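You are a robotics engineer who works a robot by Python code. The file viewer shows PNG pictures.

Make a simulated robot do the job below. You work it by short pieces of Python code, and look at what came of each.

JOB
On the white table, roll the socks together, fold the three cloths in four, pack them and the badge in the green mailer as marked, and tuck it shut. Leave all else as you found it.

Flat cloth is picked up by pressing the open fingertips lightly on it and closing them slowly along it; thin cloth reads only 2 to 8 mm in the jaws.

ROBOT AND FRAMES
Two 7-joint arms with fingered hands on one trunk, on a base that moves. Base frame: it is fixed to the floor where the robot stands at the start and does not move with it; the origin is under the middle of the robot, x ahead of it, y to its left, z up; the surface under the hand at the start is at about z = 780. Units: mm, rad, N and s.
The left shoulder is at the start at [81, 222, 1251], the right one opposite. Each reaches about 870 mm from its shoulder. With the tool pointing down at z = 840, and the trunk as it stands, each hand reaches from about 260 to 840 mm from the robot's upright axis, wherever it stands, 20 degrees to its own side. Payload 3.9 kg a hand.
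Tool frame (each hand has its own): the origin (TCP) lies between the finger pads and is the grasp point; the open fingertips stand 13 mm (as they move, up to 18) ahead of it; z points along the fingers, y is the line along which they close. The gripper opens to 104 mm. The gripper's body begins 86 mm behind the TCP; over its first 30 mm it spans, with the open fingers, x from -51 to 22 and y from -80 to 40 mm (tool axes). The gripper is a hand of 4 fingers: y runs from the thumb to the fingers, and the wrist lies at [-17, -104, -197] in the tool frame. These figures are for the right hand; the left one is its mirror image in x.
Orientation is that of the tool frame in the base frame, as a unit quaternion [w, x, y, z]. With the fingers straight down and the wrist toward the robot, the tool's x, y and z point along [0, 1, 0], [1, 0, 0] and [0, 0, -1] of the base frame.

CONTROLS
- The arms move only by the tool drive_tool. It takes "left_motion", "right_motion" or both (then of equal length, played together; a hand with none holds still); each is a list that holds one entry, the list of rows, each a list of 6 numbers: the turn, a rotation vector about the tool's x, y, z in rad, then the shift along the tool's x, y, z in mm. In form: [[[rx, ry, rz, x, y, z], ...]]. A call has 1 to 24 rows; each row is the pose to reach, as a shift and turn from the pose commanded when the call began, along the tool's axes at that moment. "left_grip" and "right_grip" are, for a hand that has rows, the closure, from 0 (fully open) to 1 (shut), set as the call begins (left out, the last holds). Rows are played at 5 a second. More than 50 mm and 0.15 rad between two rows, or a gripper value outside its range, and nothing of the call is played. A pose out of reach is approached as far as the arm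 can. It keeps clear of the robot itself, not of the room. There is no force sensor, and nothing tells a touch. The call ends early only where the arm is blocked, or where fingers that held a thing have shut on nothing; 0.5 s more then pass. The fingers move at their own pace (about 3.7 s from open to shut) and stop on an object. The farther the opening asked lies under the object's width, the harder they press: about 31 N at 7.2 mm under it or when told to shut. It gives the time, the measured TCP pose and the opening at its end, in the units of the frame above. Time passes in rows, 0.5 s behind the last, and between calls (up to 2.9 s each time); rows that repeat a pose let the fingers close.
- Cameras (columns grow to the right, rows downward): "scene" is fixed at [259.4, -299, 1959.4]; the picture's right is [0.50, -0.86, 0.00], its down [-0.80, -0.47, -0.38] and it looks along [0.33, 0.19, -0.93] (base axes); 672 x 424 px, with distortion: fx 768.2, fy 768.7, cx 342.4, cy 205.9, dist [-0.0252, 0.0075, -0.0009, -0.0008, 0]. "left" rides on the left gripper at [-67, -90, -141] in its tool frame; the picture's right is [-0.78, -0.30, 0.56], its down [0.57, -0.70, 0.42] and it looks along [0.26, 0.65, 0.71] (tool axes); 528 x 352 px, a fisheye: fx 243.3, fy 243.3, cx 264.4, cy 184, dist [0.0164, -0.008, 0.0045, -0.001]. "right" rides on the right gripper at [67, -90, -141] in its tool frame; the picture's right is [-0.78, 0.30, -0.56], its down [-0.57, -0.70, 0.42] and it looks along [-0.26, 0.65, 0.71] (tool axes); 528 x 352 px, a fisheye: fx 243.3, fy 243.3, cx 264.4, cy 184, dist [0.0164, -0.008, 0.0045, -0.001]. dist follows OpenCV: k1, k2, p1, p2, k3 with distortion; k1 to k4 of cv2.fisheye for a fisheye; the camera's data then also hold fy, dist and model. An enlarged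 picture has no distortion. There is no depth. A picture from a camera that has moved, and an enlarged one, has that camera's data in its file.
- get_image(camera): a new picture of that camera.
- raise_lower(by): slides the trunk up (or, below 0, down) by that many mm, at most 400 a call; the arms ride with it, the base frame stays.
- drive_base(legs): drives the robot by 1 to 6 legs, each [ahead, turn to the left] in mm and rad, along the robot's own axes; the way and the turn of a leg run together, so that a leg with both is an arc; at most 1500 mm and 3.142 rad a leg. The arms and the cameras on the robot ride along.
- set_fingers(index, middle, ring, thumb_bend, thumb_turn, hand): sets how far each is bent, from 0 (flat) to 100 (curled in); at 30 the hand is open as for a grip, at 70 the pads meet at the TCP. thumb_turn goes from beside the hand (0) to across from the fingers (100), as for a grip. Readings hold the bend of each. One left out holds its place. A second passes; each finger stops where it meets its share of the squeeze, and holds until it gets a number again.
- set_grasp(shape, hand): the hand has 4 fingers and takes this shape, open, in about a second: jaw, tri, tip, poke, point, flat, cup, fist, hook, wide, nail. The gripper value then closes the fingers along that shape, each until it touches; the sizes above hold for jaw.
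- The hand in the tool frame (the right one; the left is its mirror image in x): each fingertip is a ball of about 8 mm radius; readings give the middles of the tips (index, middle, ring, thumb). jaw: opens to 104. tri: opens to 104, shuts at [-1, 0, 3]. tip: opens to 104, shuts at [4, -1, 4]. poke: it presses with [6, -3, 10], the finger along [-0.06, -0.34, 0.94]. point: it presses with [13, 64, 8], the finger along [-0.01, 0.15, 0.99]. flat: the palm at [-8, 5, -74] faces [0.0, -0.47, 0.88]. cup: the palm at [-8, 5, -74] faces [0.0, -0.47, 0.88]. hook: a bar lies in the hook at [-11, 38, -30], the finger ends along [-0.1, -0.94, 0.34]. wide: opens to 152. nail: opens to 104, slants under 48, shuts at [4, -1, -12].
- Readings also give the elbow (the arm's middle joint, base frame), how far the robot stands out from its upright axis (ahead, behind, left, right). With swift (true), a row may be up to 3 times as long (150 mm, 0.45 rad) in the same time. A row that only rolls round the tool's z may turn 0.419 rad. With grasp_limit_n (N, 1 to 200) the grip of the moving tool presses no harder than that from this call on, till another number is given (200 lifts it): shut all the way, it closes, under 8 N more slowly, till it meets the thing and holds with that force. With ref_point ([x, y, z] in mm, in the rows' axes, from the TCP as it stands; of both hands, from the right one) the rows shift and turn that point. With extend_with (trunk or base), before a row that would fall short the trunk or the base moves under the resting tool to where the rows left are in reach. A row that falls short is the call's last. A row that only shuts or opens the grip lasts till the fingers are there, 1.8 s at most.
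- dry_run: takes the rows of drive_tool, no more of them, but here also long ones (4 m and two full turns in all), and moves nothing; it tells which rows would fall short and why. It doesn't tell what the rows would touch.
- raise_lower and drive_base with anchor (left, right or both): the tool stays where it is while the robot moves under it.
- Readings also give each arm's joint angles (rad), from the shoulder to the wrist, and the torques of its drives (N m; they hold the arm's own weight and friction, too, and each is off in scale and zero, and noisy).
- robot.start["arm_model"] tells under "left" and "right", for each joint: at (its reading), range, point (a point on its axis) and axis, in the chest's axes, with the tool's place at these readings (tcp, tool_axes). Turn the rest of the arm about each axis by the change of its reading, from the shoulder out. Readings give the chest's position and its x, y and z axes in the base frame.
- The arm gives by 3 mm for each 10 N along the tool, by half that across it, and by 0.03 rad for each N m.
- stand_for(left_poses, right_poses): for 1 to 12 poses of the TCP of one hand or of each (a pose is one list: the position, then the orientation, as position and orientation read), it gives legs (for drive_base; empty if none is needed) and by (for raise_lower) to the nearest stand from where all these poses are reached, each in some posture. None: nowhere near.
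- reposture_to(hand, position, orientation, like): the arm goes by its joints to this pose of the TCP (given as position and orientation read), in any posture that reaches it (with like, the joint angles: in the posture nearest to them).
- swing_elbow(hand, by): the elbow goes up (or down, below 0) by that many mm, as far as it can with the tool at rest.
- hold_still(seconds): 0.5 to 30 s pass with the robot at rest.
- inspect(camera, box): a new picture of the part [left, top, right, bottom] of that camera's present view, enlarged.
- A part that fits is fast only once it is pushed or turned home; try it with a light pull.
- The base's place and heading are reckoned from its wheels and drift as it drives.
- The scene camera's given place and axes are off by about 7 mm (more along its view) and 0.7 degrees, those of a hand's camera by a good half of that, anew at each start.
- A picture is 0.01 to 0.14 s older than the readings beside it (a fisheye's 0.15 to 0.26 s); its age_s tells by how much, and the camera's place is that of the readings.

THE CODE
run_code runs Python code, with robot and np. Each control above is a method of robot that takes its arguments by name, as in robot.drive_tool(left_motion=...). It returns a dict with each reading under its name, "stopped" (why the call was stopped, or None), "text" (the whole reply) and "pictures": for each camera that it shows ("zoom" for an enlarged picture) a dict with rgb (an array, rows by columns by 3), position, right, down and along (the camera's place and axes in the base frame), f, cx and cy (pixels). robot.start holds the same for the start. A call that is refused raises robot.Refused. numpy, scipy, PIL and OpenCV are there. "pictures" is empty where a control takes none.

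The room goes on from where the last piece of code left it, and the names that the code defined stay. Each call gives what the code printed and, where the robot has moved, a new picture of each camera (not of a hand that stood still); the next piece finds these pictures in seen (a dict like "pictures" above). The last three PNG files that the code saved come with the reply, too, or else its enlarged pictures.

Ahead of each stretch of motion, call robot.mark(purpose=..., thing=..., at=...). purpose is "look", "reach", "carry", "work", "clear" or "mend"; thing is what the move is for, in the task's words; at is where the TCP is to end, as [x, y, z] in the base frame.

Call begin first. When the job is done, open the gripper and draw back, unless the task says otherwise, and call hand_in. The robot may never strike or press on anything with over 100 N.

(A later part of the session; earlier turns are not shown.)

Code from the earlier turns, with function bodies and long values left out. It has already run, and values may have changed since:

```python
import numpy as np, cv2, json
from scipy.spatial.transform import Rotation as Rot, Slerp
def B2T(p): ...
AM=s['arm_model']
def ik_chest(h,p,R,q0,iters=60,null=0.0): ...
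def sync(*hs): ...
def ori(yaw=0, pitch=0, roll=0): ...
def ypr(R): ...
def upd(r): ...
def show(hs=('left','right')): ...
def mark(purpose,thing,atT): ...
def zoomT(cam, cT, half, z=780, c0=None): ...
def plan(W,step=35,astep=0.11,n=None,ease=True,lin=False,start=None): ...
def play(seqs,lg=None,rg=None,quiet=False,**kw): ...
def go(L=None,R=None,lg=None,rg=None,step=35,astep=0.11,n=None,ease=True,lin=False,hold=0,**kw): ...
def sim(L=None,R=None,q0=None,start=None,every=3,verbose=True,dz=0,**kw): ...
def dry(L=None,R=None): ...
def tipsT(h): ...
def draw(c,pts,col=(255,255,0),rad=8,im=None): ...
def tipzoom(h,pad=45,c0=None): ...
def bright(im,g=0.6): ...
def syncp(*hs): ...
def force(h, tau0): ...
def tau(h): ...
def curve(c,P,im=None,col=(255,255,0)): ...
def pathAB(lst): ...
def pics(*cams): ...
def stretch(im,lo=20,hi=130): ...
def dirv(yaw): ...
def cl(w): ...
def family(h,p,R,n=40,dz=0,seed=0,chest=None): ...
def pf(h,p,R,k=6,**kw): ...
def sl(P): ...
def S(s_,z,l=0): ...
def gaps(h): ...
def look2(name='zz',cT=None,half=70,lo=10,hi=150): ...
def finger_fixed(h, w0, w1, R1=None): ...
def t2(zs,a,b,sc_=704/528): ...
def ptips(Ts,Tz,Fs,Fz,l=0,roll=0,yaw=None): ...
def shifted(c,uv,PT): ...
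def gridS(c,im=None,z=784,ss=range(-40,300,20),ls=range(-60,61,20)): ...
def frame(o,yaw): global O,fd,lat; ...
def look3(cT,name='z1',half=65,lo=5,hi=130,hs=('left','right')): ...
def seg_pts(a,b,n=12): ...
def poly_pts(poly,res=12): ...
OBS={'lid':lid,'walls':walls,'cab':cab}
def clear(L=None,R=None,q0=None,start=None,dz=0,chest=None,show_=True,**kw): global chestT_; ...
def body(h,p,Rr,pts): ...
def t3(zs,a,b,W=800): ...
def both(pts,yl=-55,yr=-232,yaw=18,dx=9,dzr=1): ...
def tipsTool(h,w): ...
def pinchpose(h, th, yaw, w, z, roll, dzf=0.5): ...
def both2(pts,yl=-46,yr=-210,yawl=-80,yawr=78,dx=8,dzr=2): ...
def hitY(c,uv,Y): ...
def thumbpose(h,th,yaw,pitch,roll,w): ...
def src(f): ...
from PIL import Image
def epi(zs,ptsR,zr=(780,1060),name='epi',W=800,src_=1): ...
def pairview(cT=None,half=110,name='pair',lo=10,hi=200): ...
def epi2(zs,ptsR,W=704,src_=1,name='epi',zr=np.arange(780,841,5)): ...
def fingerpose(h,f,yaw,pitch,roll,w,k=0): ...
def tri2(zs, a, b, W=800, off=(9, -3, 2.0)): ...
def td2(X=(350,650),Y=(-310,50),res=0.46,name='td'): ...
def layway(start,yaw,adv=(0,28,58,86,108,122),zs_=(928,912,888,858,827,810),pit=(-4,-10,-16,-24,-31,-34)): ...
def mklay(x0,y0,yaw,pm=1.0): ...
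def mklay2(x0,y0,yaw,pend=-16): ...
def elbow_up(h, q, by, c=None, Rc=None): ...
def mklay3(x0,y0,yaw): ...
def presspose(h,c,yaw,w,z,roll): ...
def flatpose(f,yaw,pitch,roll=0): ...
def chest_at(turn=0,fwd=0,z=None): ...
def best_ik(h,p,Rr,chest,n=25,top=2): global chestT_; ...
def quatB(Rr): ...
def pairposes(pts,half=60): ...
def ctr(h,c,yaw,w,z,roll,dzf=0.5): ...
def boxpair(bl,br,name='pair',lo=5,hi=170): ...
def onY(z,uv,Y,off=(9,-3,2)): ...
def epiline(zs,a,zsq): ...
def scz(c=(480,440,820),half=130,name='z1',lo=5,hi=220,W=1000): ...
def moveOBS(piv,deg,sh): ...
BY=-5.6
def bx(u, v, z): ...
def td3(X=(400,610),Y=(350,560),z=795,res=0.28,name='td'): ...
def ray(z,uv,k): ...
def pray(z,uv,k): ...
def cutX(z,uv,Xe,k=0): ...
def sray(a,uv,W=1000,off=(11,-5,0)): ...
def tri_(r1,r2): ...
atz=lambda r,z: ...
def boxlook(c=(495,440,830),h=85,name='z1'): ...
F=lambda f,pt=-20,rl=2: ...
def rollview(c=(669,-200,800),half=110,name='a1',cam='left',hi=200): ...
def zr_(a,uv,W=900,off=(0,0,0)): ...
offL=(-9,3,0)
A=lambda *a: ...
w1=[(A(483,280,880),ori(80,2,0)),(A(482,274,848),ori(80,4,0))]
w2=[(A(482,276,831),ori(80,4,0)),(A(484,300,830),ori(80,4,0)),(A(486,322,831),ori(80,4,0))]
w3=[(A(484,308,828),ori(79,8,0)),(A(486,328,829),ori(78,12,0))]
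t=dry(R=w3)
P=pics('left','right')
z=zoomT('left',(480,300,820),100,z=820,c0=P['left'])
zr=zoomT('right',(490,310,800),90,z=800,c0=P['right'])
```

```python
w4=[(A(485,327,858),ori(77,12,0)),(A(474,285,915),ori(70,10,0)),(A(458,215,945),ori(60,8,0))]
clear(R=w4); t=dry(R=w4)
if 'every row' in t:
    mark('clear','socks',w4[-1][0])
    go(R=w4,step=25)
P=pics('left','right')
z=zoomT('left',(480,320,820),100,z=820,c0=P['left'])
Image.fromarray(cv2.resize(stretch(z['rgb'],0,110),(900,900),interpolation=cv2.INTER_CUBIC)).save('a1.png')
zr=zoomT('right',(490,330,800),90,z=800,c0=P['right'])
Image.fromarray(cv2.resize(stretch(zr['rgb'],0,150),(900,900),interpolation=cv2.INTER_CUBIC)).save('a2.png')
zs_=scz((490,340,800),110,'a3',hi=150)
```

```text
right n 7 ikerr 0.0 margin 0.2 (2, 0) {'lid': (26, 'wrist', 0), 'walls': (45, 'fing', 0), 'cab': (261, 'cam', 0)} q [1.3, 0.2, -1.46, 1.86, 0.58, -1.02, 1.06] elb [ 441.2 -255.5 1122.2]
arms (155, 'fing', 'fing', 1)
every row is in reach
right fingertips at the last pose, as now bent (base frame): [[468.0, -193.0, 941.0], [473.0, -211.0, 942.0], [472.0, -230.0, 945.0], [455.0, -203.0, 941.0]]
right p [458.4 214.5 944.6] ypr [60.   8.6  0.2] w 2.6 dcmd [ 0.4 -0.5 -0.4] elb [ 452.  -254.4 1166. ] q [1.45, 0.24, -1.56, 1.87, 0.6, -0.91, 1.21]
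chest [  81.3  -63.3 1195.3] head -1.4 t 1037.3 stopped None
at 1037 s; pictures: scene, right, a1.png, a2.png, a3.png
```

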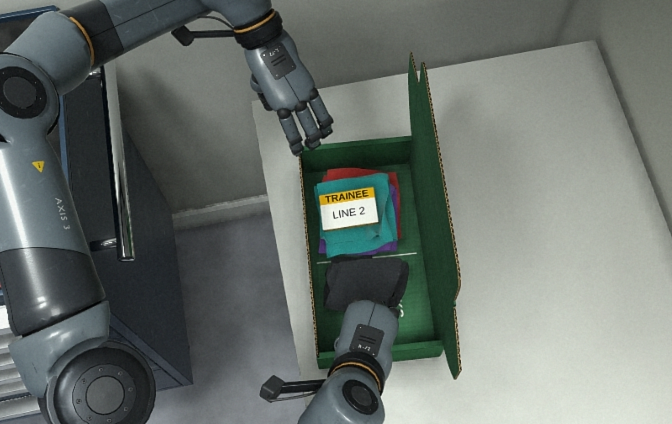

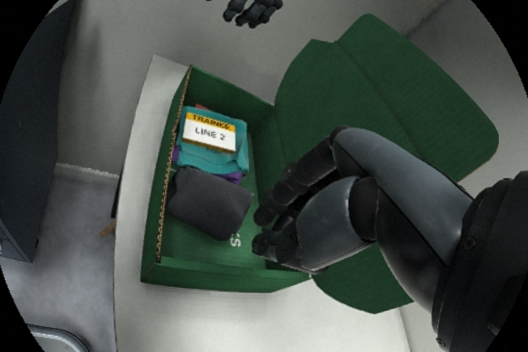

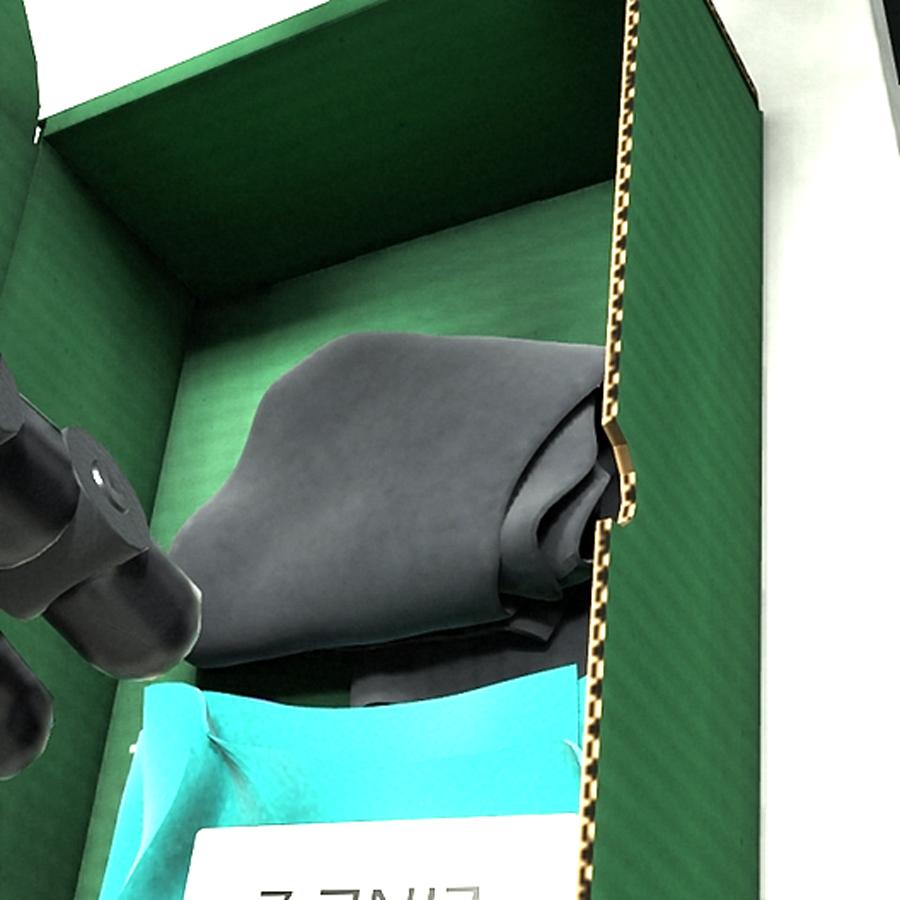

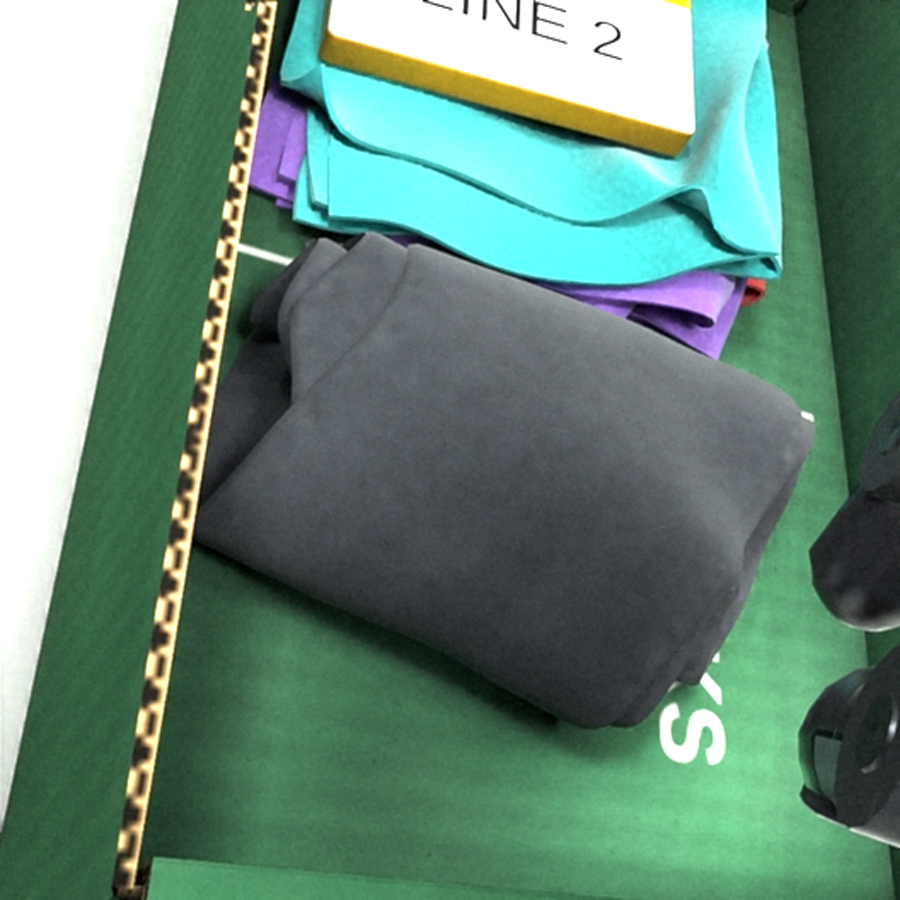

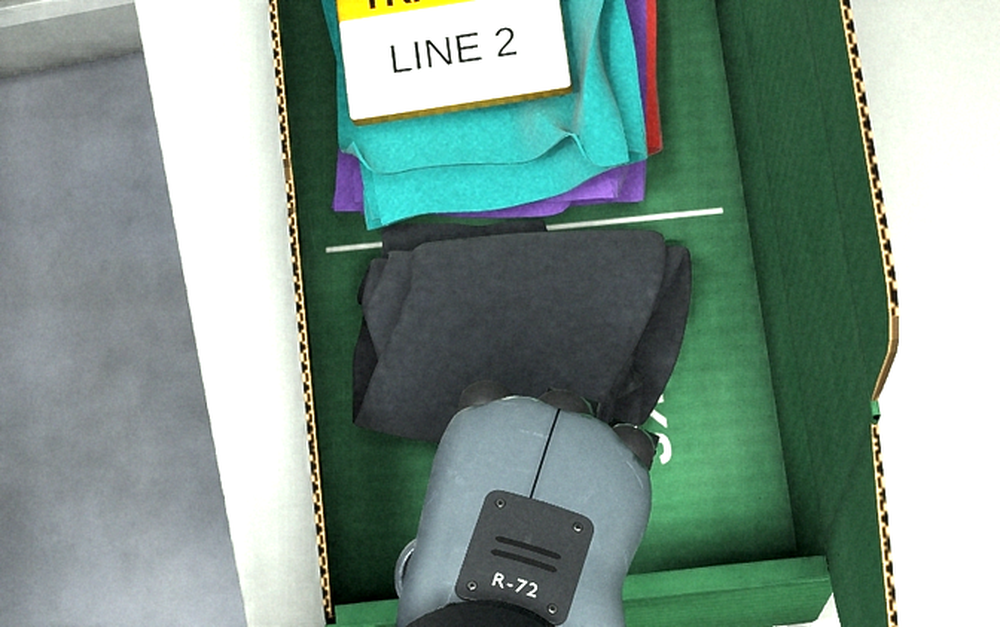

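```python
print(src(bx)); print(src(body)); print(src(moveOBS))
P=pics('left','right','scene')
Image.fromarray(cv2.resize(stretch(P['right']['rgb'],0,120),None,fx=2.5,fy=2.5,interpolation=cv2.INTER_CUBIC)).save('a1.png')
Image.fromarray(cv2.resize(stretch(P['left']['rgb'],0,120),None,fx=2.5,fy=2.5,interpolation=cv2.INTER_CUBIC)).save('a2.png')
zsc=robot.inspect(camera='scene',box=[280,30,500,400])['pictures']['zoom']
print(zsc['rgb'].shape)
Image.fromarray(cv2.resize(stretch(zsc['rgb'],0,200),None,fx=1.7,fy=1.7,interpolation=cv2.INTER_CUBIC)).save('a3.png')
```

```text
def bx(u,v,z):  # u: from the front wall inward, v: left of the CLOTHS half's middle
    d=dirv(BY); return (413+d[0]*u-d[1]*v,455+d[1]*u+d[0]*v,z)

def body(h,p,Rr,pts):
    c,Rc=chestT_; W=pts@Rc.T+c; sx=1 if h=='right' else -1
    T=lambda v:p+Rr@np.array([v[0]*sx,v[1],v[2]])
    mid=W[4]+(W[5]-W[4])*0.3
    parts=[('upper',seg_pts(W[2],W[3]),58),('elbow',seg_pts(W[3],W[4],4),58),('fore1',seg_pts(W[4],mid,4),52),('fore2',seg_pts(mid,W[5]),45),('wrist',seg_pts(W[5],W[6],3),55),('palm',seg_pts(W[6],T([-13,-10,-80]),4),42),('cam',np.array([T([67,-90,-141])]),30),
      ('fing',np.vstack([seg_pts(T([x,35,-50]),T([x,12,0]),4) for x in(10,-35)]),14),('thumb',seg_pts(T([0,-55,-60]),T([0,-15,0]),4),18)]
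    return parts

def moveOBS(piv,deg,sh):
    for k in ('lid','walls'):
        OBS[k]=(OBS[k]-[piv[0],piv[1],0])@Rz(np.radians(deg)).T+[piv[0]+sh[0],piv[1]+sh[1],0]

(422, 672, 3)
at 1037 s; pictures: a1.png, a2.png, a3.png
```

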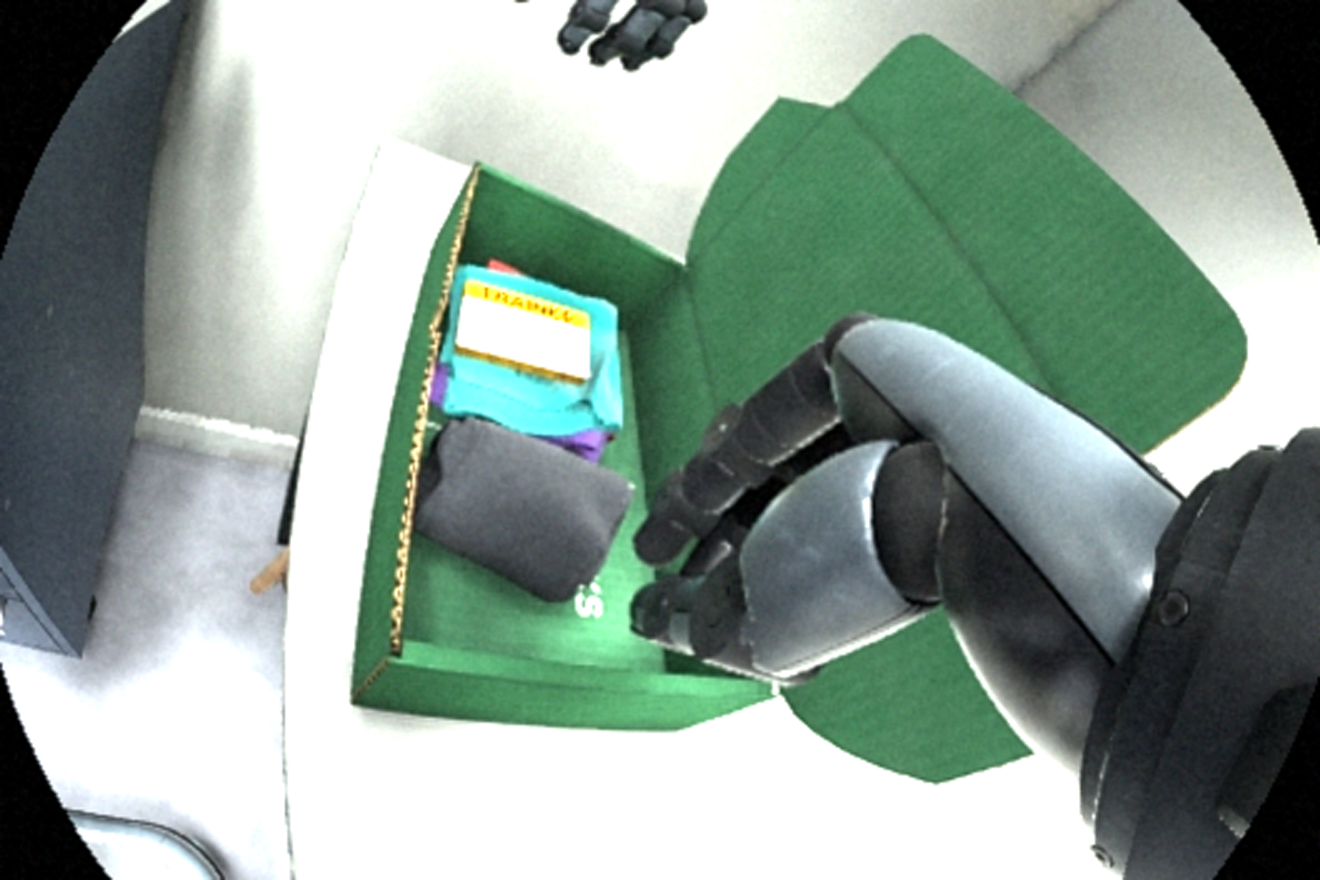

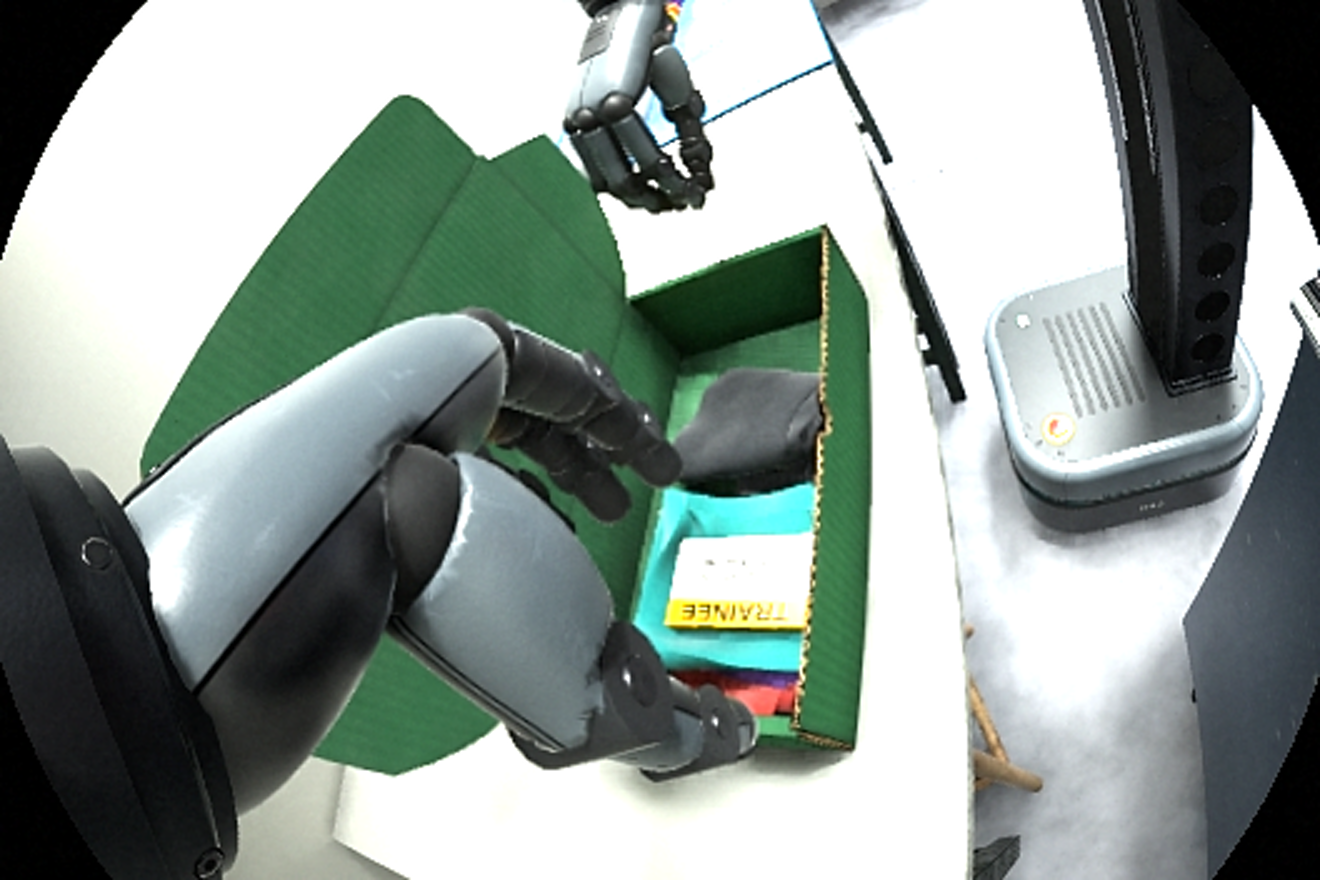

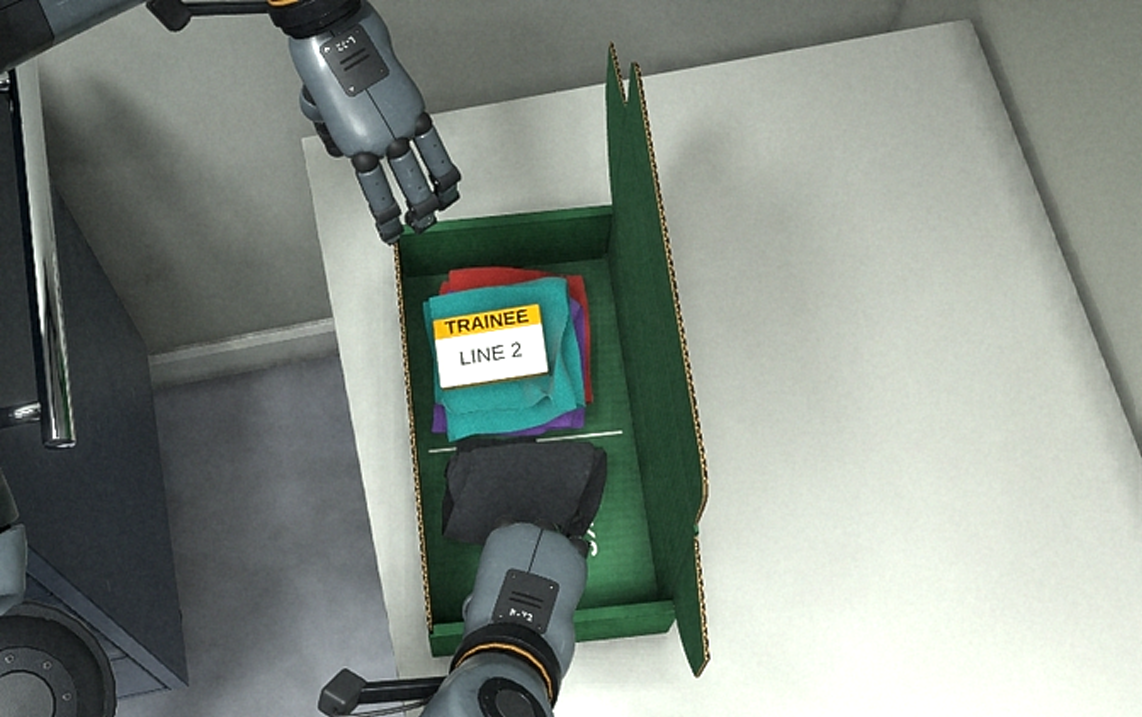

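```python
def zs(cam,box,hi=110):
    a=robot.inspect(camera=cam,box=box)['pictures']['zoom']
    return a,cv2.resize(stretch(a['rgb'],0,hi),(800,800),interpolation=cv2.INTER_CUBIC)
Z1,i1=zs('right',[260,0,390,130]); Z2,i2=zs('right',[290,220,420,350])
Z3,i3=zs('left',[140,15,270,145]); Z4,i4=zs('left',[100,220,230,350])
Image.fromarray(np.hstack([i1,i2])).save('a1.png'); Image.fromarray(np.hstack([i3,i4])).save('a2.png')
Z5=robot.inspect(camera='scene',box=[370,40,460,150])['pictures']['zoom']; Z6=robot.inspect(camera='scene',box=[400,275,490,385])['pictures']['zoom']
print(Z5['rgb'].shape)
Image.fromarray(np.hstack([cv2.resize(stretch(k['rgb'],0,170),(800,int(800*k['rgb'].shape[0]/k['rgb'].shape[1])),interpolation=cv2.INTER_CUBIC) for k in (Z5,Z6)])).save('a3.png')
```

```text
(422, 672, 3)
at 1037 s; pictures: a1.png, a2.png, a3.png
```

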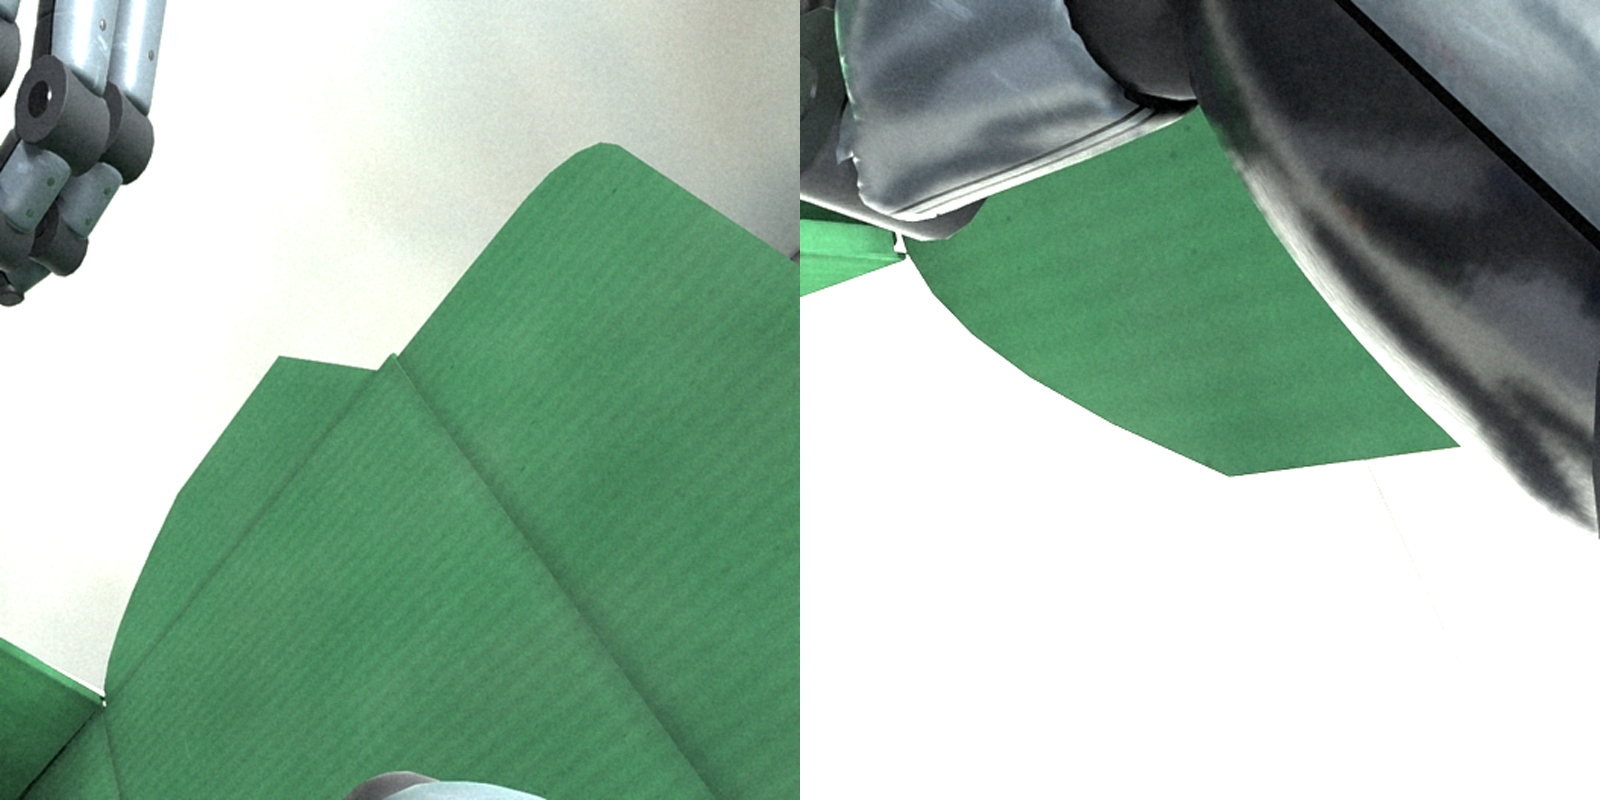

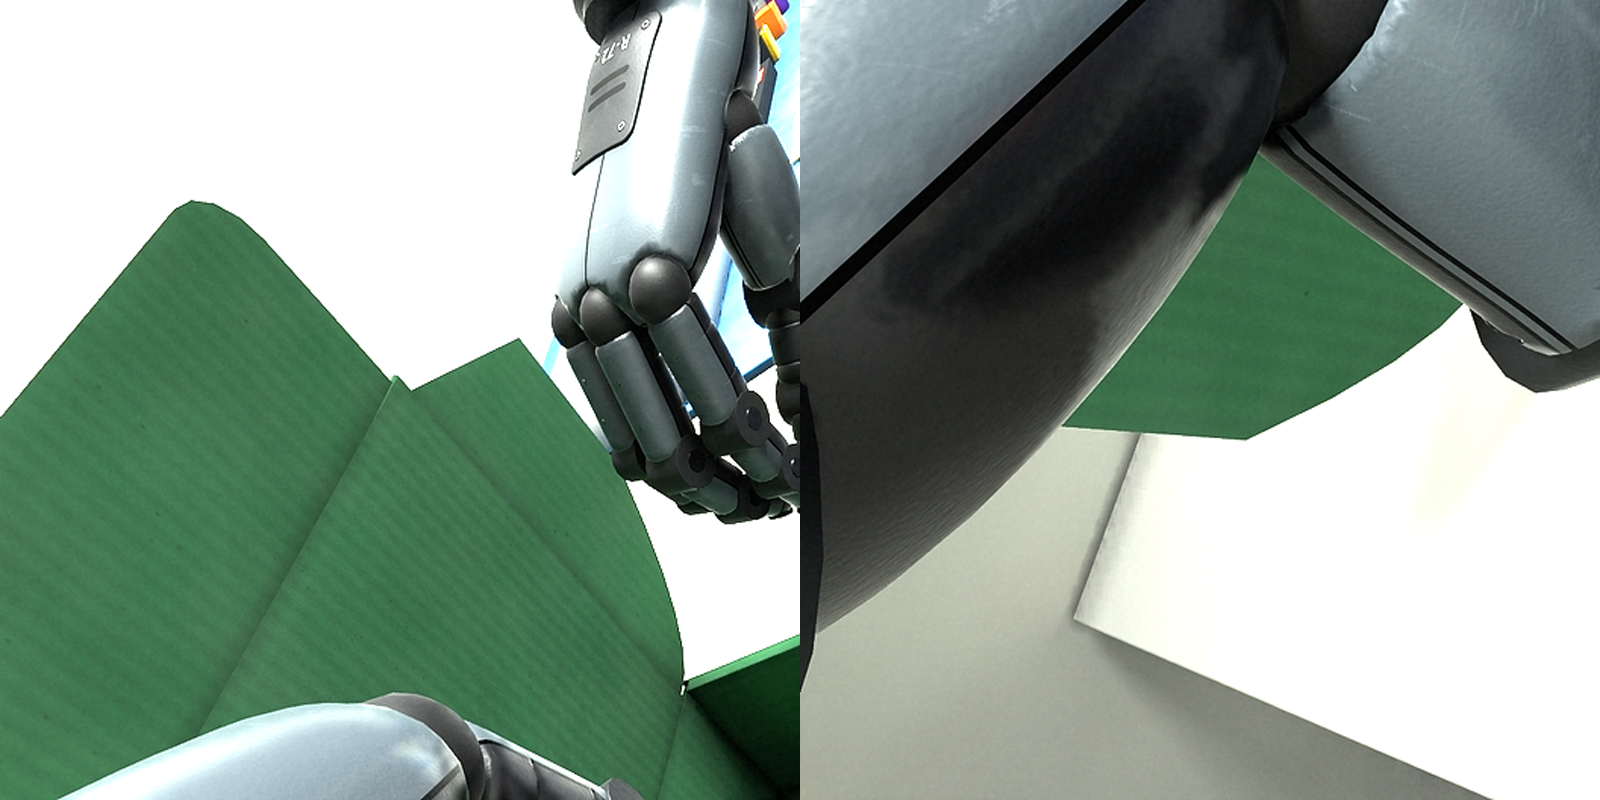

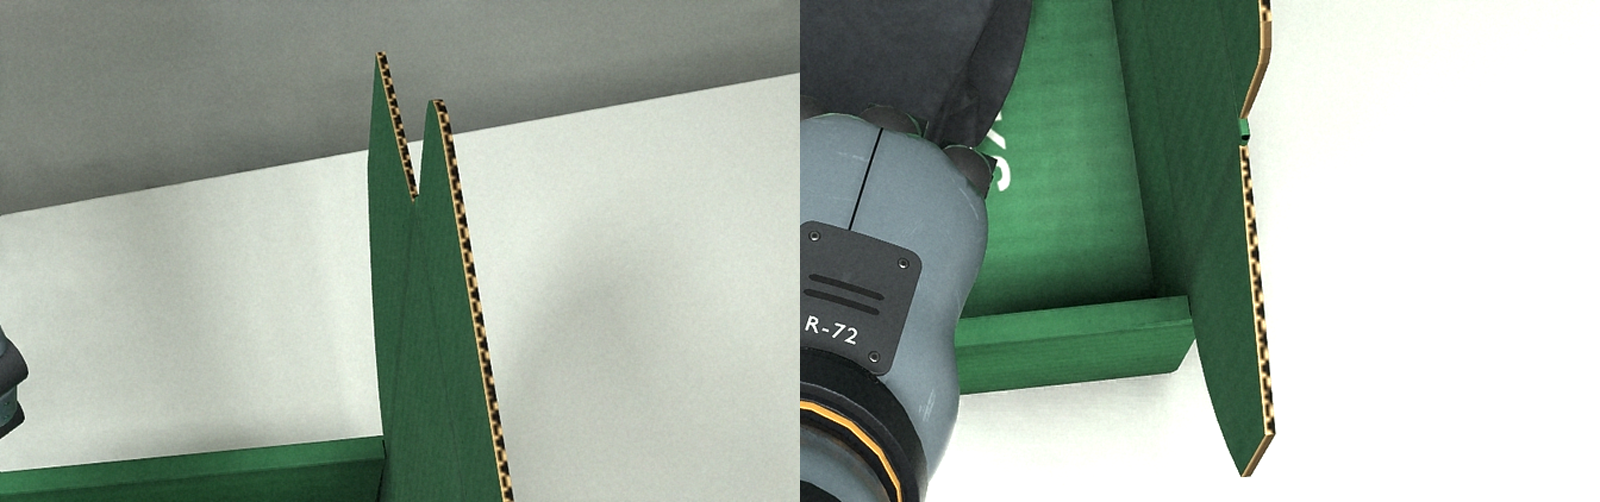

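```python
offS=(2,-2,0) # scene -> right frame
rr=lambda a,uv,off=(0,0,0): sray(a,uv,800,off)
def T3(*rays):
    M=sum(np.eye(3)-np.outer(d,d) for p,d in rays); v=sum((np.eye(3)-np.outer(d,d))@p for p,d in rays)
    x=np.linalg.solve(M,v); return x.round(1),[round(float(np.linalg.norm(np.cross(x-p,d))),1) for p,d in rays]
print('R dust top',T3(rr(Z2,(660,446)),rr(Z3,(519,339),offL)),T3(rr(Z2,(660,446)),rr(Z6,(467,432),offS)))
print('R dust low',T3(rr(Z2,(429,476)),rr(Z6,(441,475),offS)))
print('R hinge',T3(rr(Z2,(102,240)),rr(Z3,(684,692),offL)),T3(rr(Z2,(102,240)),rr(Z6,(390,296),offS)))
print('R notch',T3(rr(Z3,(412,391),offL),rr(Z6,(440,146),offS)))
print('R tuck crease',T3(rr(Z3,(394,377),offL),rr(Z6,(440,121),offS)))
print('L dust top',T3(rr(Z1,(280,356)),rr(Z5,(378,53),offS)))
print('L dust low',T3(rr(Z1,(178,492)),rr(Z4,(447,439),offL)))
print('L notch',T3(rr(Z1,(378,371)),rr(Z5,(414,200),offS)))
print('L tuck top',T3(rr(Z1,(600,143)),rr(Z5,(435,100),offS)))
print('L hinge',T3(rr(Z1,(105,706)),rr(Z5,(383,452),offS)))
print('R tuck top',T3(rr(Z3,(192,201),offL),rr(Z6,(462,22),offS)))
for c in (P['right'],P['left'],P['scene']): print(B2T(np.array(c['position'])))
```

```text
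R dust top (array([ 561.4,  127.8, 1003.2]), [9.7, 9.7]) (array([570.9, 134.3, 991.2]), [7.4, 7.4])
R dust low (array([568.9, 132.7, 948.1]), [4.9, 4.9])
R hinge (array([583.6, 194.7, 866.5]), [2.5, 2.5]) (array([581.2, 199.2, 872.8]), [5.6, 5.6])
R notch (array([ 572.3,  207.9, 1042.1]), [3.2, 3.2])
R tuck crease (array([ 571.8,  212.2, 1050.3]), [3.9, 3.9])
L dust top (array([ 614.4,  589.1, 1022.3]), [4.3, 4.3])
L dust low (array([620. , 589.5, 951.5]), [1.9, 1.9])
L notch (array([ 607.6,  519.6, 1047.7]), [4.9, 4.9])
L tuck top (array([ 602.2,  501.9, 1130. ]), [5.5, 5.5])
L hinge (array([613.6, 522. , 875.4]), [5.4, 5.4])
R tuck top (array([ 572.1,  220.5, 1122.5]), [0.5, 0.5])
[ 345.3  152.4 1070.3]
[ 313.   585.5 1127.2]
[ 395.8   -3.7 1959.4]
at 1037 s; pictures: none, as the robot has not moved
```

```python
UB=dirv(BY); UB=np.array([UB[0],UB[1],0.]); VB=np.array([-UB[1],UB[0],0.]); ZB=np.array([0,0,1.])
H0=np.array([601.,360,862])   # hinge middle, right frame (first guess)
def onlid(r,lean=3.5,du=0):
    n=UB*np.cos(np.radians(lean))+ZB*np.sin(np.radians(lean)); p,d=r
    x=p+d*(((H0+UB*du-p)@n)/(d@n)); return np.round([(x-H0)@UB,(x-H0)@VB,x[2]],0)
print('right cam')
for nm,a,uv in [('R dust top',Z2,(660,446)),('R dust low',Z2,(429,476)),('c1',Z2,(313,423)),('c2',Z2,(230,376)),('c3',Z2,(172,333)),('c4',Z2,(133,292)),('R hinge',Z2,(102,240)),('L dust top',Z1,(280,356)),('L dust low',Z1,(178,492)),('L notch',Z1,(378,371)),('L crease',Z1,(396,354)),('L tuck top',Z1,(618,144)),('L hinge',Z1,(105,706))]:
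    print(nm,onlid(rr(a,uv)))
print('left cam')
for nm,a,uv in [('R dust top',Z3,(519,339)),('R notch',Z3,(412,391)),('R crease',Z3,(394,377)),('R tuck top',Z3,(176,207)),('R hinge',Z3,(684,692)),('L dust low',Z4,(447,439))]:
    print(nm,onlid(rr(a,uv,offL)))
for nm,uv in [('FL top',(478,163)),('FR top',(388,657)),('FR bottom',(352,703)),('BR bottom',(678,730))]:
    print(nm,[ (lambda x:np.round([(x-H0)@UB,(x-H0)@VB,x[2]]))(atz(sray(P['right'],uv,1320,(0,0,0)),k)) for k in ((862,) if 'top' in nm else (782,))])
for nm,uv in [('FL top',(797,735)),('FR top',(826,227)),('FL bottom',(856,748)),('FR bottom',(868,296)),('BR floor',(681,355))]:
    print(nm,[ (lambda x:np.round([(x-H0)@UB,(x-H0)@VB,x[2]]))(atz(sray(P['left'],uv,1320,offL),k)) for k in ((862,) if 'top' in nm else (782,))])
```

```text
right cam
R dust top [  -8. -235.  990.]
R dust low [  -5. -234.  944.]
c1 [  -4. -221.  921.]
c2 [  -2. -208.  901.]
c3 [  -1. -195.  886.]
c4 [  -1. -183.  876.]
R hinge [  -0. -167.  869.]
L dust top [ -10.  218. 1023.]
L dust low [ -6. 224. 955.]
L notch [ -11.  146. 1048.]
L crease [ -12.  143. 1055.]
L tuck top [ -16.  117. 1129.]
L hinge [ -1. 156. 876.]
left cam
R dust top [  -9. -242. 1011.]
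R notch [ -11. -162. 1040.]
R crease [ -11. -160. 1047.]
R tuck top [ -16. -134. 1124.]
R hinge [  -0. -170.  862.]
L dust low [ -5. 230. 950.]
FL top [array([-179.,  190.,  862.])]
FR top [array([-188., -166.,  862.])]
FR bottom [array([-186., -166.,  782.])]
BR bottom [array([   3., -168.,  782.])]
FL top [array([-181.,  171.,  862.])]
FR top [array([-187., -170.,  862.])]
FL bottom [array([-183.,  171.,  782.])]
FR bottom [array([-189., -171.,  782.])]
BR floor [array([  -3., -169.,  782.])]
at 1037 s; pictures: none, as the robot has not moved
```

```python
HB={'right':A(600,360,862),'left':A(592,363,862)}; SG={'left':1,'right':-1}
rad=np.radians
def lidax(th): return -UB*np.cos(rad(th))+ZB*np.sin(rad(th)), UB*np.sin(rad(th))+ZB*np.cos(rad(th))
def flapax(h,al,th):
    es,no=lidax(th); s=SG[h]; return es, s*VB*np.cos(rad(al))-no*np.sin(rad(al)), no*np.cos(rad(al))+s*VB*np.sin(rad(al))
def flappt(h,al,w,s,n=0,th=86.5):
    es,ew,m=flapax(h,al,th); return HB[h]+SG[h]*160*VB+s*es+w*ew+n*m
def flapR(h,al,gam,beta=0,th=86.5):
    es,ew,m=flapax(h,al,th); z=-es*np.cos(rad(gam))-ew*np.sin(rad(gam)); R=np.column_stack([np.cross(m,z),m,z])
    return R@Rot.from_euler('x',-rad(beta)).as_matrix()
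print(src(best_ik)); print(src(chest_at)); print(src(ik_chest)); print(np.round(AM['left']['range'],2).tolist()); print(np.round(AM['right']['range'],2).tolist())
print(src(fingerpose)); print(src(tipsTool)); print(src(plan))
```

```text
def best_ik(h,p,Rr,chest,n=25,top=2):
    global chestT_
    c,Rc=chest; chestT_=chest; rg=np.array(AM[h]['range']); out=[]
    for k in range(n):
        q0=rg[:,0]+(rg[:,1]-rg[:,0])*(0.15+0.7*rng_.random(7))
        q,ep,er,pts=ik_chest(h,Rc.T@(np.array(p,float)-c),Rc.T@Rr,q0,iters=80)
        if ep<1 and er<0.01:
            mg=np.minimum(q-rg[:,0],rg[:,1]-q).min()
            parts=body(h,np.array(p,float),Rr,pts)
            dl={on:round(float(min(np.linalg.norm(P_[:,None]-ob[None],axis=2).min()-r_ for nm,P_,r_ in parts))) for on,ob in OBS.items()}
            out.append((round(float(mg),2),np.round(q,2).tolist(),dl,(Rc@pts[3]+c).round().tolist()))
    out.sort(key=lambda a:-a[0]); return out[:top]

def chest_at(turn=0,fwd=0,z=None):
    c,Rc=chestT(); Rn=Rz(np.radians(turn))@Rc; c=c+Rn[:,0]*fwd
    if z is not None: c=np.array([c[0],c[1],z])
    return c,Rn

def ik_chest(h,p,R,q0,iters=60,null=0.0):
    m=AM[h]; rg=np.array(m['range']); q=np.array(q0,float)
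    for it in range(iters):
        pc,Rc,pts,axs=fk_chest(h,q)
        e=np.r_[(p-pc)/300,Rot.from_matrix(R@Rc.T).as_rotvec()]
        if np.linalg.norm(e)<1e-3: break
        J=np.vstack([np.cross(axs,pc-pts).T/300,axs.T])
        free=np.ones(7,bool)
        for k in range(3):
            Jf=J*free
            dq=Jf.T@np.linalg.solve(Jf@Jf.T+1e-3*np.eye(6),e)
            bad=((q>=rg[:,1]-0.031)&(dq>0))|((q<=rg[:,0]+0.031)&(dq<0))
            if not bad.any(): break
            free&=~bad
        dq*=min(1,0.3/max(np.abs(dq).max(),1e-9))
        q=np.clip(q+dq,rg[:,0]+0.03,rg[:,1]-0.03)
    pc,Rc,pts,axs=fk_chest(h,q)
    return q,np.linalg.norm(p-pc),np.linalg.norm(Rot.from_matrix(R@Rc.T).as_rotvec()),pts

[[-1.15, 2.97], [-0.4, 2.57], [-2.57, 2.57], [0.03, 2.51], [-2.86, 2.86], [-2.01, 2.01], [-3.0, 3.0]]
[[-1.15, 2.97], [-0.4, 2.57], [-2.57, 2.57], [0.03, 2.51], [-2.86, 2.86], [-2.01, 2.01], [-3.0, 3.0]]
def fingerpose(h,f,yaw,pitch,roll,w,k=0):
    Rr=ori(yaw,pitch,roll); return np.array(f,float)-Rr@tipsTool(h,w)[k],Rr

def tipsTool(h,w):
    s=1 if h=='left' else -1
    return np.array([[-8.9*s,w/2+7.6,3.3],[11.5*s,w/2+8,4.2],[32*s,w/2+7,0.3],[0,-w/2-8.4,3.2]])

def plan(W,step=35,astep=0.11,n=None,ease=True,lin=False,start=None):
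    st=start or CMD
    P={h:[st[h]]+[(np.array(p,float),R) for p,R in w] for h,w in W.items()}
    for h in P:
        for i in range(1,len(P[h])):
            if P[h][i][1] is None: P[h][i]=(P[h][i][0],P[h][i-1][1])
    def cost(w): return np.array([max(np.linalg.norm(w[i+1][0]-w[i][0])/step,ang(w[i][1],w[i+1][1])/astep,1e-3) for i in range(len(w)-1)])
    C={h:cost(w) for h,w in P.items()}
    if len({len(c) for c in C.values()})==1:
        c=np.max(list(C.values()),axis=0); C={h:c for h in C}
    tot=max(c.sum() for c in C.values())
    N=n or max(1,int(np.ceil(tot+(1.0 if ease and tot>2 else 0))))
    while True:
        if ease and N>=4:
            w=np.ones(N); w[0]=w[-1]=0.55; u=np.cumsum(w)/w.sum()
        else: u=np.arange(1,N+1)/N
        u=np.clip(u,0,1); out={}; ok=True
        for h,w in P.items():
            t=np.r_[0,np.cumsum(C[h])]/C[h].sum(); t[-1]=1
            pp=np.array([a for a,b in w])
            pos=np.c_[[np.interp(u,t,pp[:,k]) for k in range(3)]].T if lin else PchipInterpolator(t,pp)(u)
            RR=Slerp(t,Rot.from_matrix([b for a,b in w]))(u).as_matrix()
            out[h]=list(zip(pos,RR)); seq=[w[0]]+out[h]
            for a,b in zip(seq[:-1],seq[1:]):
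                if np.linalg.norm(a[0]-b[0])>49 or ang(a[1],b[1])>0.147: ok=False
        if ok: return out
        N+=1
at 1037 s; pictures: none, as the robot has not moved
```

```python
from matplotlib.path import Path as _P
```

```text
Traceback (most recent call last):
  File "code484", line 1, in <module>
    from matplotlib.path import Path as _P
ModuleNotFoundError: No module named 'matplotlib'
at 1037 s; pictures: none, as the robot has not moved
```

```python
LL=184.; TT=76.
dust_poly=np.array([(0,0),(23,12),(35,22),(48,37),(61,57),(74,82),(75,150),(0,178)],np.float32)
def inpoly(poly,st=7):
    lo,hi=poly.min(0),poly.max(0); G=[(a,b) for a in np.arange(lo[0],hi[0]+1,st) for b in np.arange(lo[1],hi[1]+1,st) if cv2.pointPolygonTest(poly,(float(a),float(b)),False)>=0]
    for i in range(len(poly)):
        a,b=poly[i],poly[(i+1)%len(poly)]; n=int(np.linalg.norm(b-a)/5)+2; G+=list(np.linspace(a,b,n))
    return np.array(G)
DUSTP=inpoly(dust_poly); LIDP=inpoly(np.array([(-160,0),(160,0),(160,LL),(-160,LL)],np.float32),9); TUCKP=inpoly(np.array([(-158,0),(158,0),(152,60),(135,TT),(-135,TT),(-152,60)],np.float32),8)
def tuckax(th,ph):
    es,no=lidax(th); return es*np.cos(rad(ph))-no*np.sin(rad(ph)), no*np.cos(rad(ph))+es*np.sin(rad(ph))
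def lidmodel(h,th=86.5,aL=0,aR=0,ph=0):
    es,no=lidax(th); H=HB[h]; M={'lid':H+LIDP[:,:1]*VB+LIDP[:,1:]*es}
    for k,a in(('left',aL),('right',aR)):
        _,ew,m=flapax(k,a,th); M['dust'+k[0].upper()]=H+SG[k]*160*VB+DUSTP[:,:1]*ew+DUSTP[:,1:]*es
    et,mt=tuckax(th,ph); M['tuck']=H+LL*es+TUCKP[:,:1]*VB+TUCKP[:,1:]*et
    W=[H+u*UB+v*VB+z*ZB for z in (0,-20,-40,-60,-78) for u,v in [(u,s*168) for u in np.arange(-186,1,10) for s in(1,-1)]+[(u,v) for u in(-186,0) for v in np.arange(-168,169,10)]]
    M['box']=np.array(W); return M
def handparts(h,p,Rr,w=10,pts=None,chest=None):
    sx=1 if h=='right' else -1; T=lambda v:p+Rr@np.array([v[0]*sx,v[1],v[2]]); k=w/104; tp=tipsTool('right',w)
    parts=[]
    for nm,t,x0 in zip(('index','middle','ring'),tp[:3],(12,-12,-37)):
        pip=(x0*0.8+t[0]*0.2,31+22*k,-28-8*k); dip=(x0*0.4+t[0]*0.6,20+38*k,-9-5*k)
        parts+=[(nm,np.array([T(t)]),8),(nm+'2',np.vstack([seg_pts(T(dip),T(pip),3),seg_pts(T(pip),T((x0,22,-75)),5)]),11)]
    parts+=[('thumbtip',np.array([T(tp[3])]),8),('thumb2',np.vstack([seg_pts(T((0,-19-40*k,-14)),T((0,-36-16*k,-45)),4)]),12),('thumb3',seg_pts(T((0,-38-14*k,-55)),T((-3,-50,-110)),4),20)]
    parts+=[('palm',np.vstack([seg_pts(T((x,10,-85)),T((x*0.5-8,-45,-145)),5) for x in(2,-28)]),25),('cam',np.array([T((67,-90,-141))]),24),('boom',seg_pts(T((67,-90,-141)),T((10,-65,-160)),4),8)]
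    if pts is not None:
        c,Rc=chest; W=pts@Rc.T+c; mid=W[4]+(W[5]-W[4])*0.3
        parts+=[('upper',seg_pts(W[2],W[3]),58),('elbow',seg_pts(W[3],W[4],4),58),('fore1',seg_pts(W[4],mid,4),52),('fore2',seg_pts(mid,W[5]),45),('wrist',seg_pts(W[5],W[6],3),55),('wrist2',seg_pts(W[6],T((-15,-60,-155)),3),38)]
    return parts
from scipy.spatial import cKDTree
def dists(parts,M,skip=()):
    out={}
    for on,ob in M.items():
        tr=cKDTree(ob); best=(1e9,'')
        for nm,P_,r_ in parts:
            if nm in skip: continue
            d=tr.query(P_)[0].min()-r_
            if d<best[0]: best=(round(float(d)),nm)
        out[on]=best
    return out
def seqcheck(h,poses,q0,chest,models=None,ws=None,pr=True,sub=4,skip=()):
    c,Rc=chest; q=np.array(q0,float); rg=np.array(AM[h]['range']); res=[]; prev=None
    for i,(p,Rr) in enumerate(poses):
        if prev is not None:
            for f in np.arange(1,sub)/sub:
                q,ep,er,pts=ik_chest(h,Rc.T@(prev[0]*(1-f)+p*f-c),Rc.T@Slerp([0,1],Rot.from_matrix([prev[1],Rr]))(f).as_matrix(),q)
        q,ep,er,pts=ik_chest(h,Rc.T@(p-c),Rc.T@Rr,q,iters=120); prev=(p,Rr)
        m_=np.minimum(q-rg[:,0],rg[:,1]-q); parts=handparts(h,p,Rr,ws[i] if ws is not None else 10,pts,chest)
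        M=dict(models[i]) if models is not None else {}; M['cab']=OBS['cab']
        d=dists(parts,M,skip); res.append((ep+er*200,m_.min(),q.copy(),parts))
        if pr: print(i,np.round(p),np.round(ypr(Rr)),'err',round(ep+er*200),'mg',round(m_.min(),2),m_.argmin()+1,np.round(q,2).tolist(),{k:v for k,v in d.items() if v[0]<40})
    return res
for zc in (1300,1400):
  ch=chest_at(z=zc)
  for h in('left','right'):
    als=[0,20,40,60,75]
    poses=[(flappt(h,0,38,215),flapR(h,0,15,0))]+[(flappt(h,a,38,136),flapR(h,a,15+a*0.3,0)) for a in als]
    mods=[lidmodel(h,86.5,a,a,0) for a in [0]+als]
    print(zc,h); seqcheck(h,poses,[0.6,0.5,-0.8,1.6,0.3,-1.1,0.8] if h=='right' else [1.11,2.13,-1.9,1.35,-0.26,1.4,0.96],ch,mods)
```

```text
1300 left
0 [ 598.  561. 1077.] [ -6.   3. -15.] err 0 mg 0.63 3 [1.14, 1.77, -1.94, 1.04, 0.04, 0.91, 1.89] {'lid': (35, 'index'), 'dustL': (38, 'index'), 'tuck': (28, 'index')}
1 [603. 561. 998.] [ -6.   3. -15.] err 0 mg 0.62 3 [0.97, 1.62, -1.95, 0.97, 0.28, 0.85, 1.71] {'lid': (23, 'index'), 'dustL': (4, 'ring'), 'tuck': (39, 'index2')}
2 [590. 560. 997.] [ 14.   3. -22.] err 0 mg 0.65 3 [0.94, 1.77, -1.91, 1.27, 0.44, 0.57, 1.82] {'lid': (23, 'index'), 'dustL': (4, 'ring')}
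3 [578. 554. 996.] [ 34.   3. -29.] err 0 mg 0.67 2 [0.89, 1.9, -1.83, 1.61, 0.98, 0.25, 1.55] {'lid': (23, 'index'), 'dustL': (5, 'ring')}
4 [569. 545. 996.] [ 54.   2. -36.] err 0 mg 0.03 5 [-0.52, 2.02, -0.27, 1.69, 2.83, 0.15, 0.18] {'lid': (23, 'index'), 'dustL': (4, 'ring')}
5 [564. 536. 996.] [ 69.   1. -41.] err 0 mg 0.03 5 [-0.97, 2.46, -0.13, 1.82, 2.83, 0.56, 0.86] {'lid': (24, 'index'), 'dustL': (4, 'ring')}
1300 right
0 [ 568.  164. 1077.] [-6.  4. 15.] err 0 mg 0.22 2 [0.79, -0.18, -1.03, 1.57, -0.05, -1.66, 1.46] {'lid': (35, 'index'), 'dustR': (38, 'index'), 'tuck': (28, 'index')}
1 [572. 164. 998.] [-6.  4. 15.] err 0 mg 0.27 2 [0.7, -0.13, -1.13, 1.48, -0.1, -1.49, 1.53] {'lid': (23, 'index'), 'dustR': (4, 'ring'), 'tuck': (39, 'index2')}
2 [560. 167. 997.] [-26.   3.  22.] err 0 mg 0.17 2 [0.63, -0.24, -1.16, 1.4, -0.29, -1.61, 1.88] {'lid': (23, 'index'), 'dustR': (4, 'ring')}
3 [549. 175. 996.] [-46.   3.  29.] err 0 mg 0.03 2 [0.62, -0.37, -1.2, 1.22, -0.41, -1.74, 2.25] {'lid': (23, 'index'), 'dustR': (5, 'ring')}
4 [542. 186. 996.] [-66.   2.  36.] err 6 mg 0.03 7 [1.12, -0.37, -1.5, 1.11, 0.31, -1.94, 2.97] {'lid': (23, 'index'), 'dustR': (4, 'ring')}
5 [539. 195. 996.] [-81.   1.  41.] err 70 mg 0.03 7 [0.89, -0.37, -1.38, 1.12, -0.01, -1.98, 2.97] {'lid': (24, 'index'), 'dustR': (4, 'ring')}
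1400 left
0 [ 598.  561. 1077.] [ -6.   3. -15.] err 0 mg 0.48 3 [1.02, 1.58, -2.08, 0.97, 0.41, 0.84, 1.62] {'lid': (35, 'index'), 'dustL': (38, 'index'), 'tuck': (28, 'index')}
1 [603. 561. 998.] [ -6.   3. -15.] err 0 mg 0.5 3 [0.82, 1.34, -2.06, 0.72, 0.62, 0.88, 1.51] {'lid': (23, 'index'), 'dustL': (4, 'ring'), 'tuck': (39, 'index2')}
2 [590. 560. 997.] [ 14.   3. -22.] err 0 mg 0.63 3 [0.79, 1.51, -1.94, 1.09, 0.79, 0.6, 1.54] {'lid': (23, 'index'), 'dustL': (4, 'ring')}
3 [578. 554. 996.] [ 34.   3. -29.] err 0 mg 0.9 3 [0.64, 1.65, -1.67, 1.42, 1.35, 0.31, 1.19] {'lid': (23, 'index'), 'dustL': (5, 'ring')}
4 [569. 545. 996.] [ 54.   2. -36.] err 0 mg 0.38 5 [0.73, 1.71, -1.65, 1.59, 2.49, 0.3, 0.38] {'lid': (23, 'index'), 'dustL': (4, 'ring')}
5 [564. 536. 996.] [ 69.   1. -41.] err 0 mg 0.03 5 [1.06, 1.68, -2.02, 1.67, 2.83, 0.52, 0.33] {'lid': (24, 'index'), 'dustL': (4, 'ring')}
1400 right
0 [ 568.  164. 1077.] [-6.  4. 15.] err 0 mg 0.24 2 [0.62, -0.17, -1.12, 1.44, -0.18, -1.44, 1.5] {'lid': (35, 'index'), 'dustR': (38, 'index'), 'tuck': (28, 'index')}
1 [572. 164. 998.] [-6.  4. 15.] err 0 mg 0.25 2 [0.58, -0.15, -1.19, 1.25, -0.22, -1.25, 1.61] {'lid': (23, 'index'), 'dustR': (4, 'ring'), 'tuck': (39, 'index2')}
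2 [560. 167. 997.] [-26.   3.  22.] err 0 mg 0.15 2 [0.5, -0.26, -1.21, 1.16, -0.41, -1.37, 1.98] {'lid': (23, 'index'), 'dustR': (4, 'ring')}
3 [549. 175. 996.] [-46.   3.  29.] err 0 mg 0.03 2 [0.56, -0.37, -1.3, 0.98, -0.4, -1.53, 2.42] {'lid': (23, 'index'), 'dustR': (5, 'ring')}
4 [542. 186. 996.] [-66.   2.  36.] err 31 mg 0.03 7 [0.88, -0.37, -1.59, 0.97, 0.12, -1.74, 2.97] {'lid': (23, 'index'), 'dustR': (4, 'ring')}
5 [539. 195. 996.] [-81.   1.  41.] err 91 mg 0.03 7 [0.66, -0.37, -1.42, 1.0, -0.21, -1.82, 2.97] {'lid': (24, 'index'), 'dustR': (4, 'ring')}
at 1037 s; pictures: none, as the robot has not moved
```

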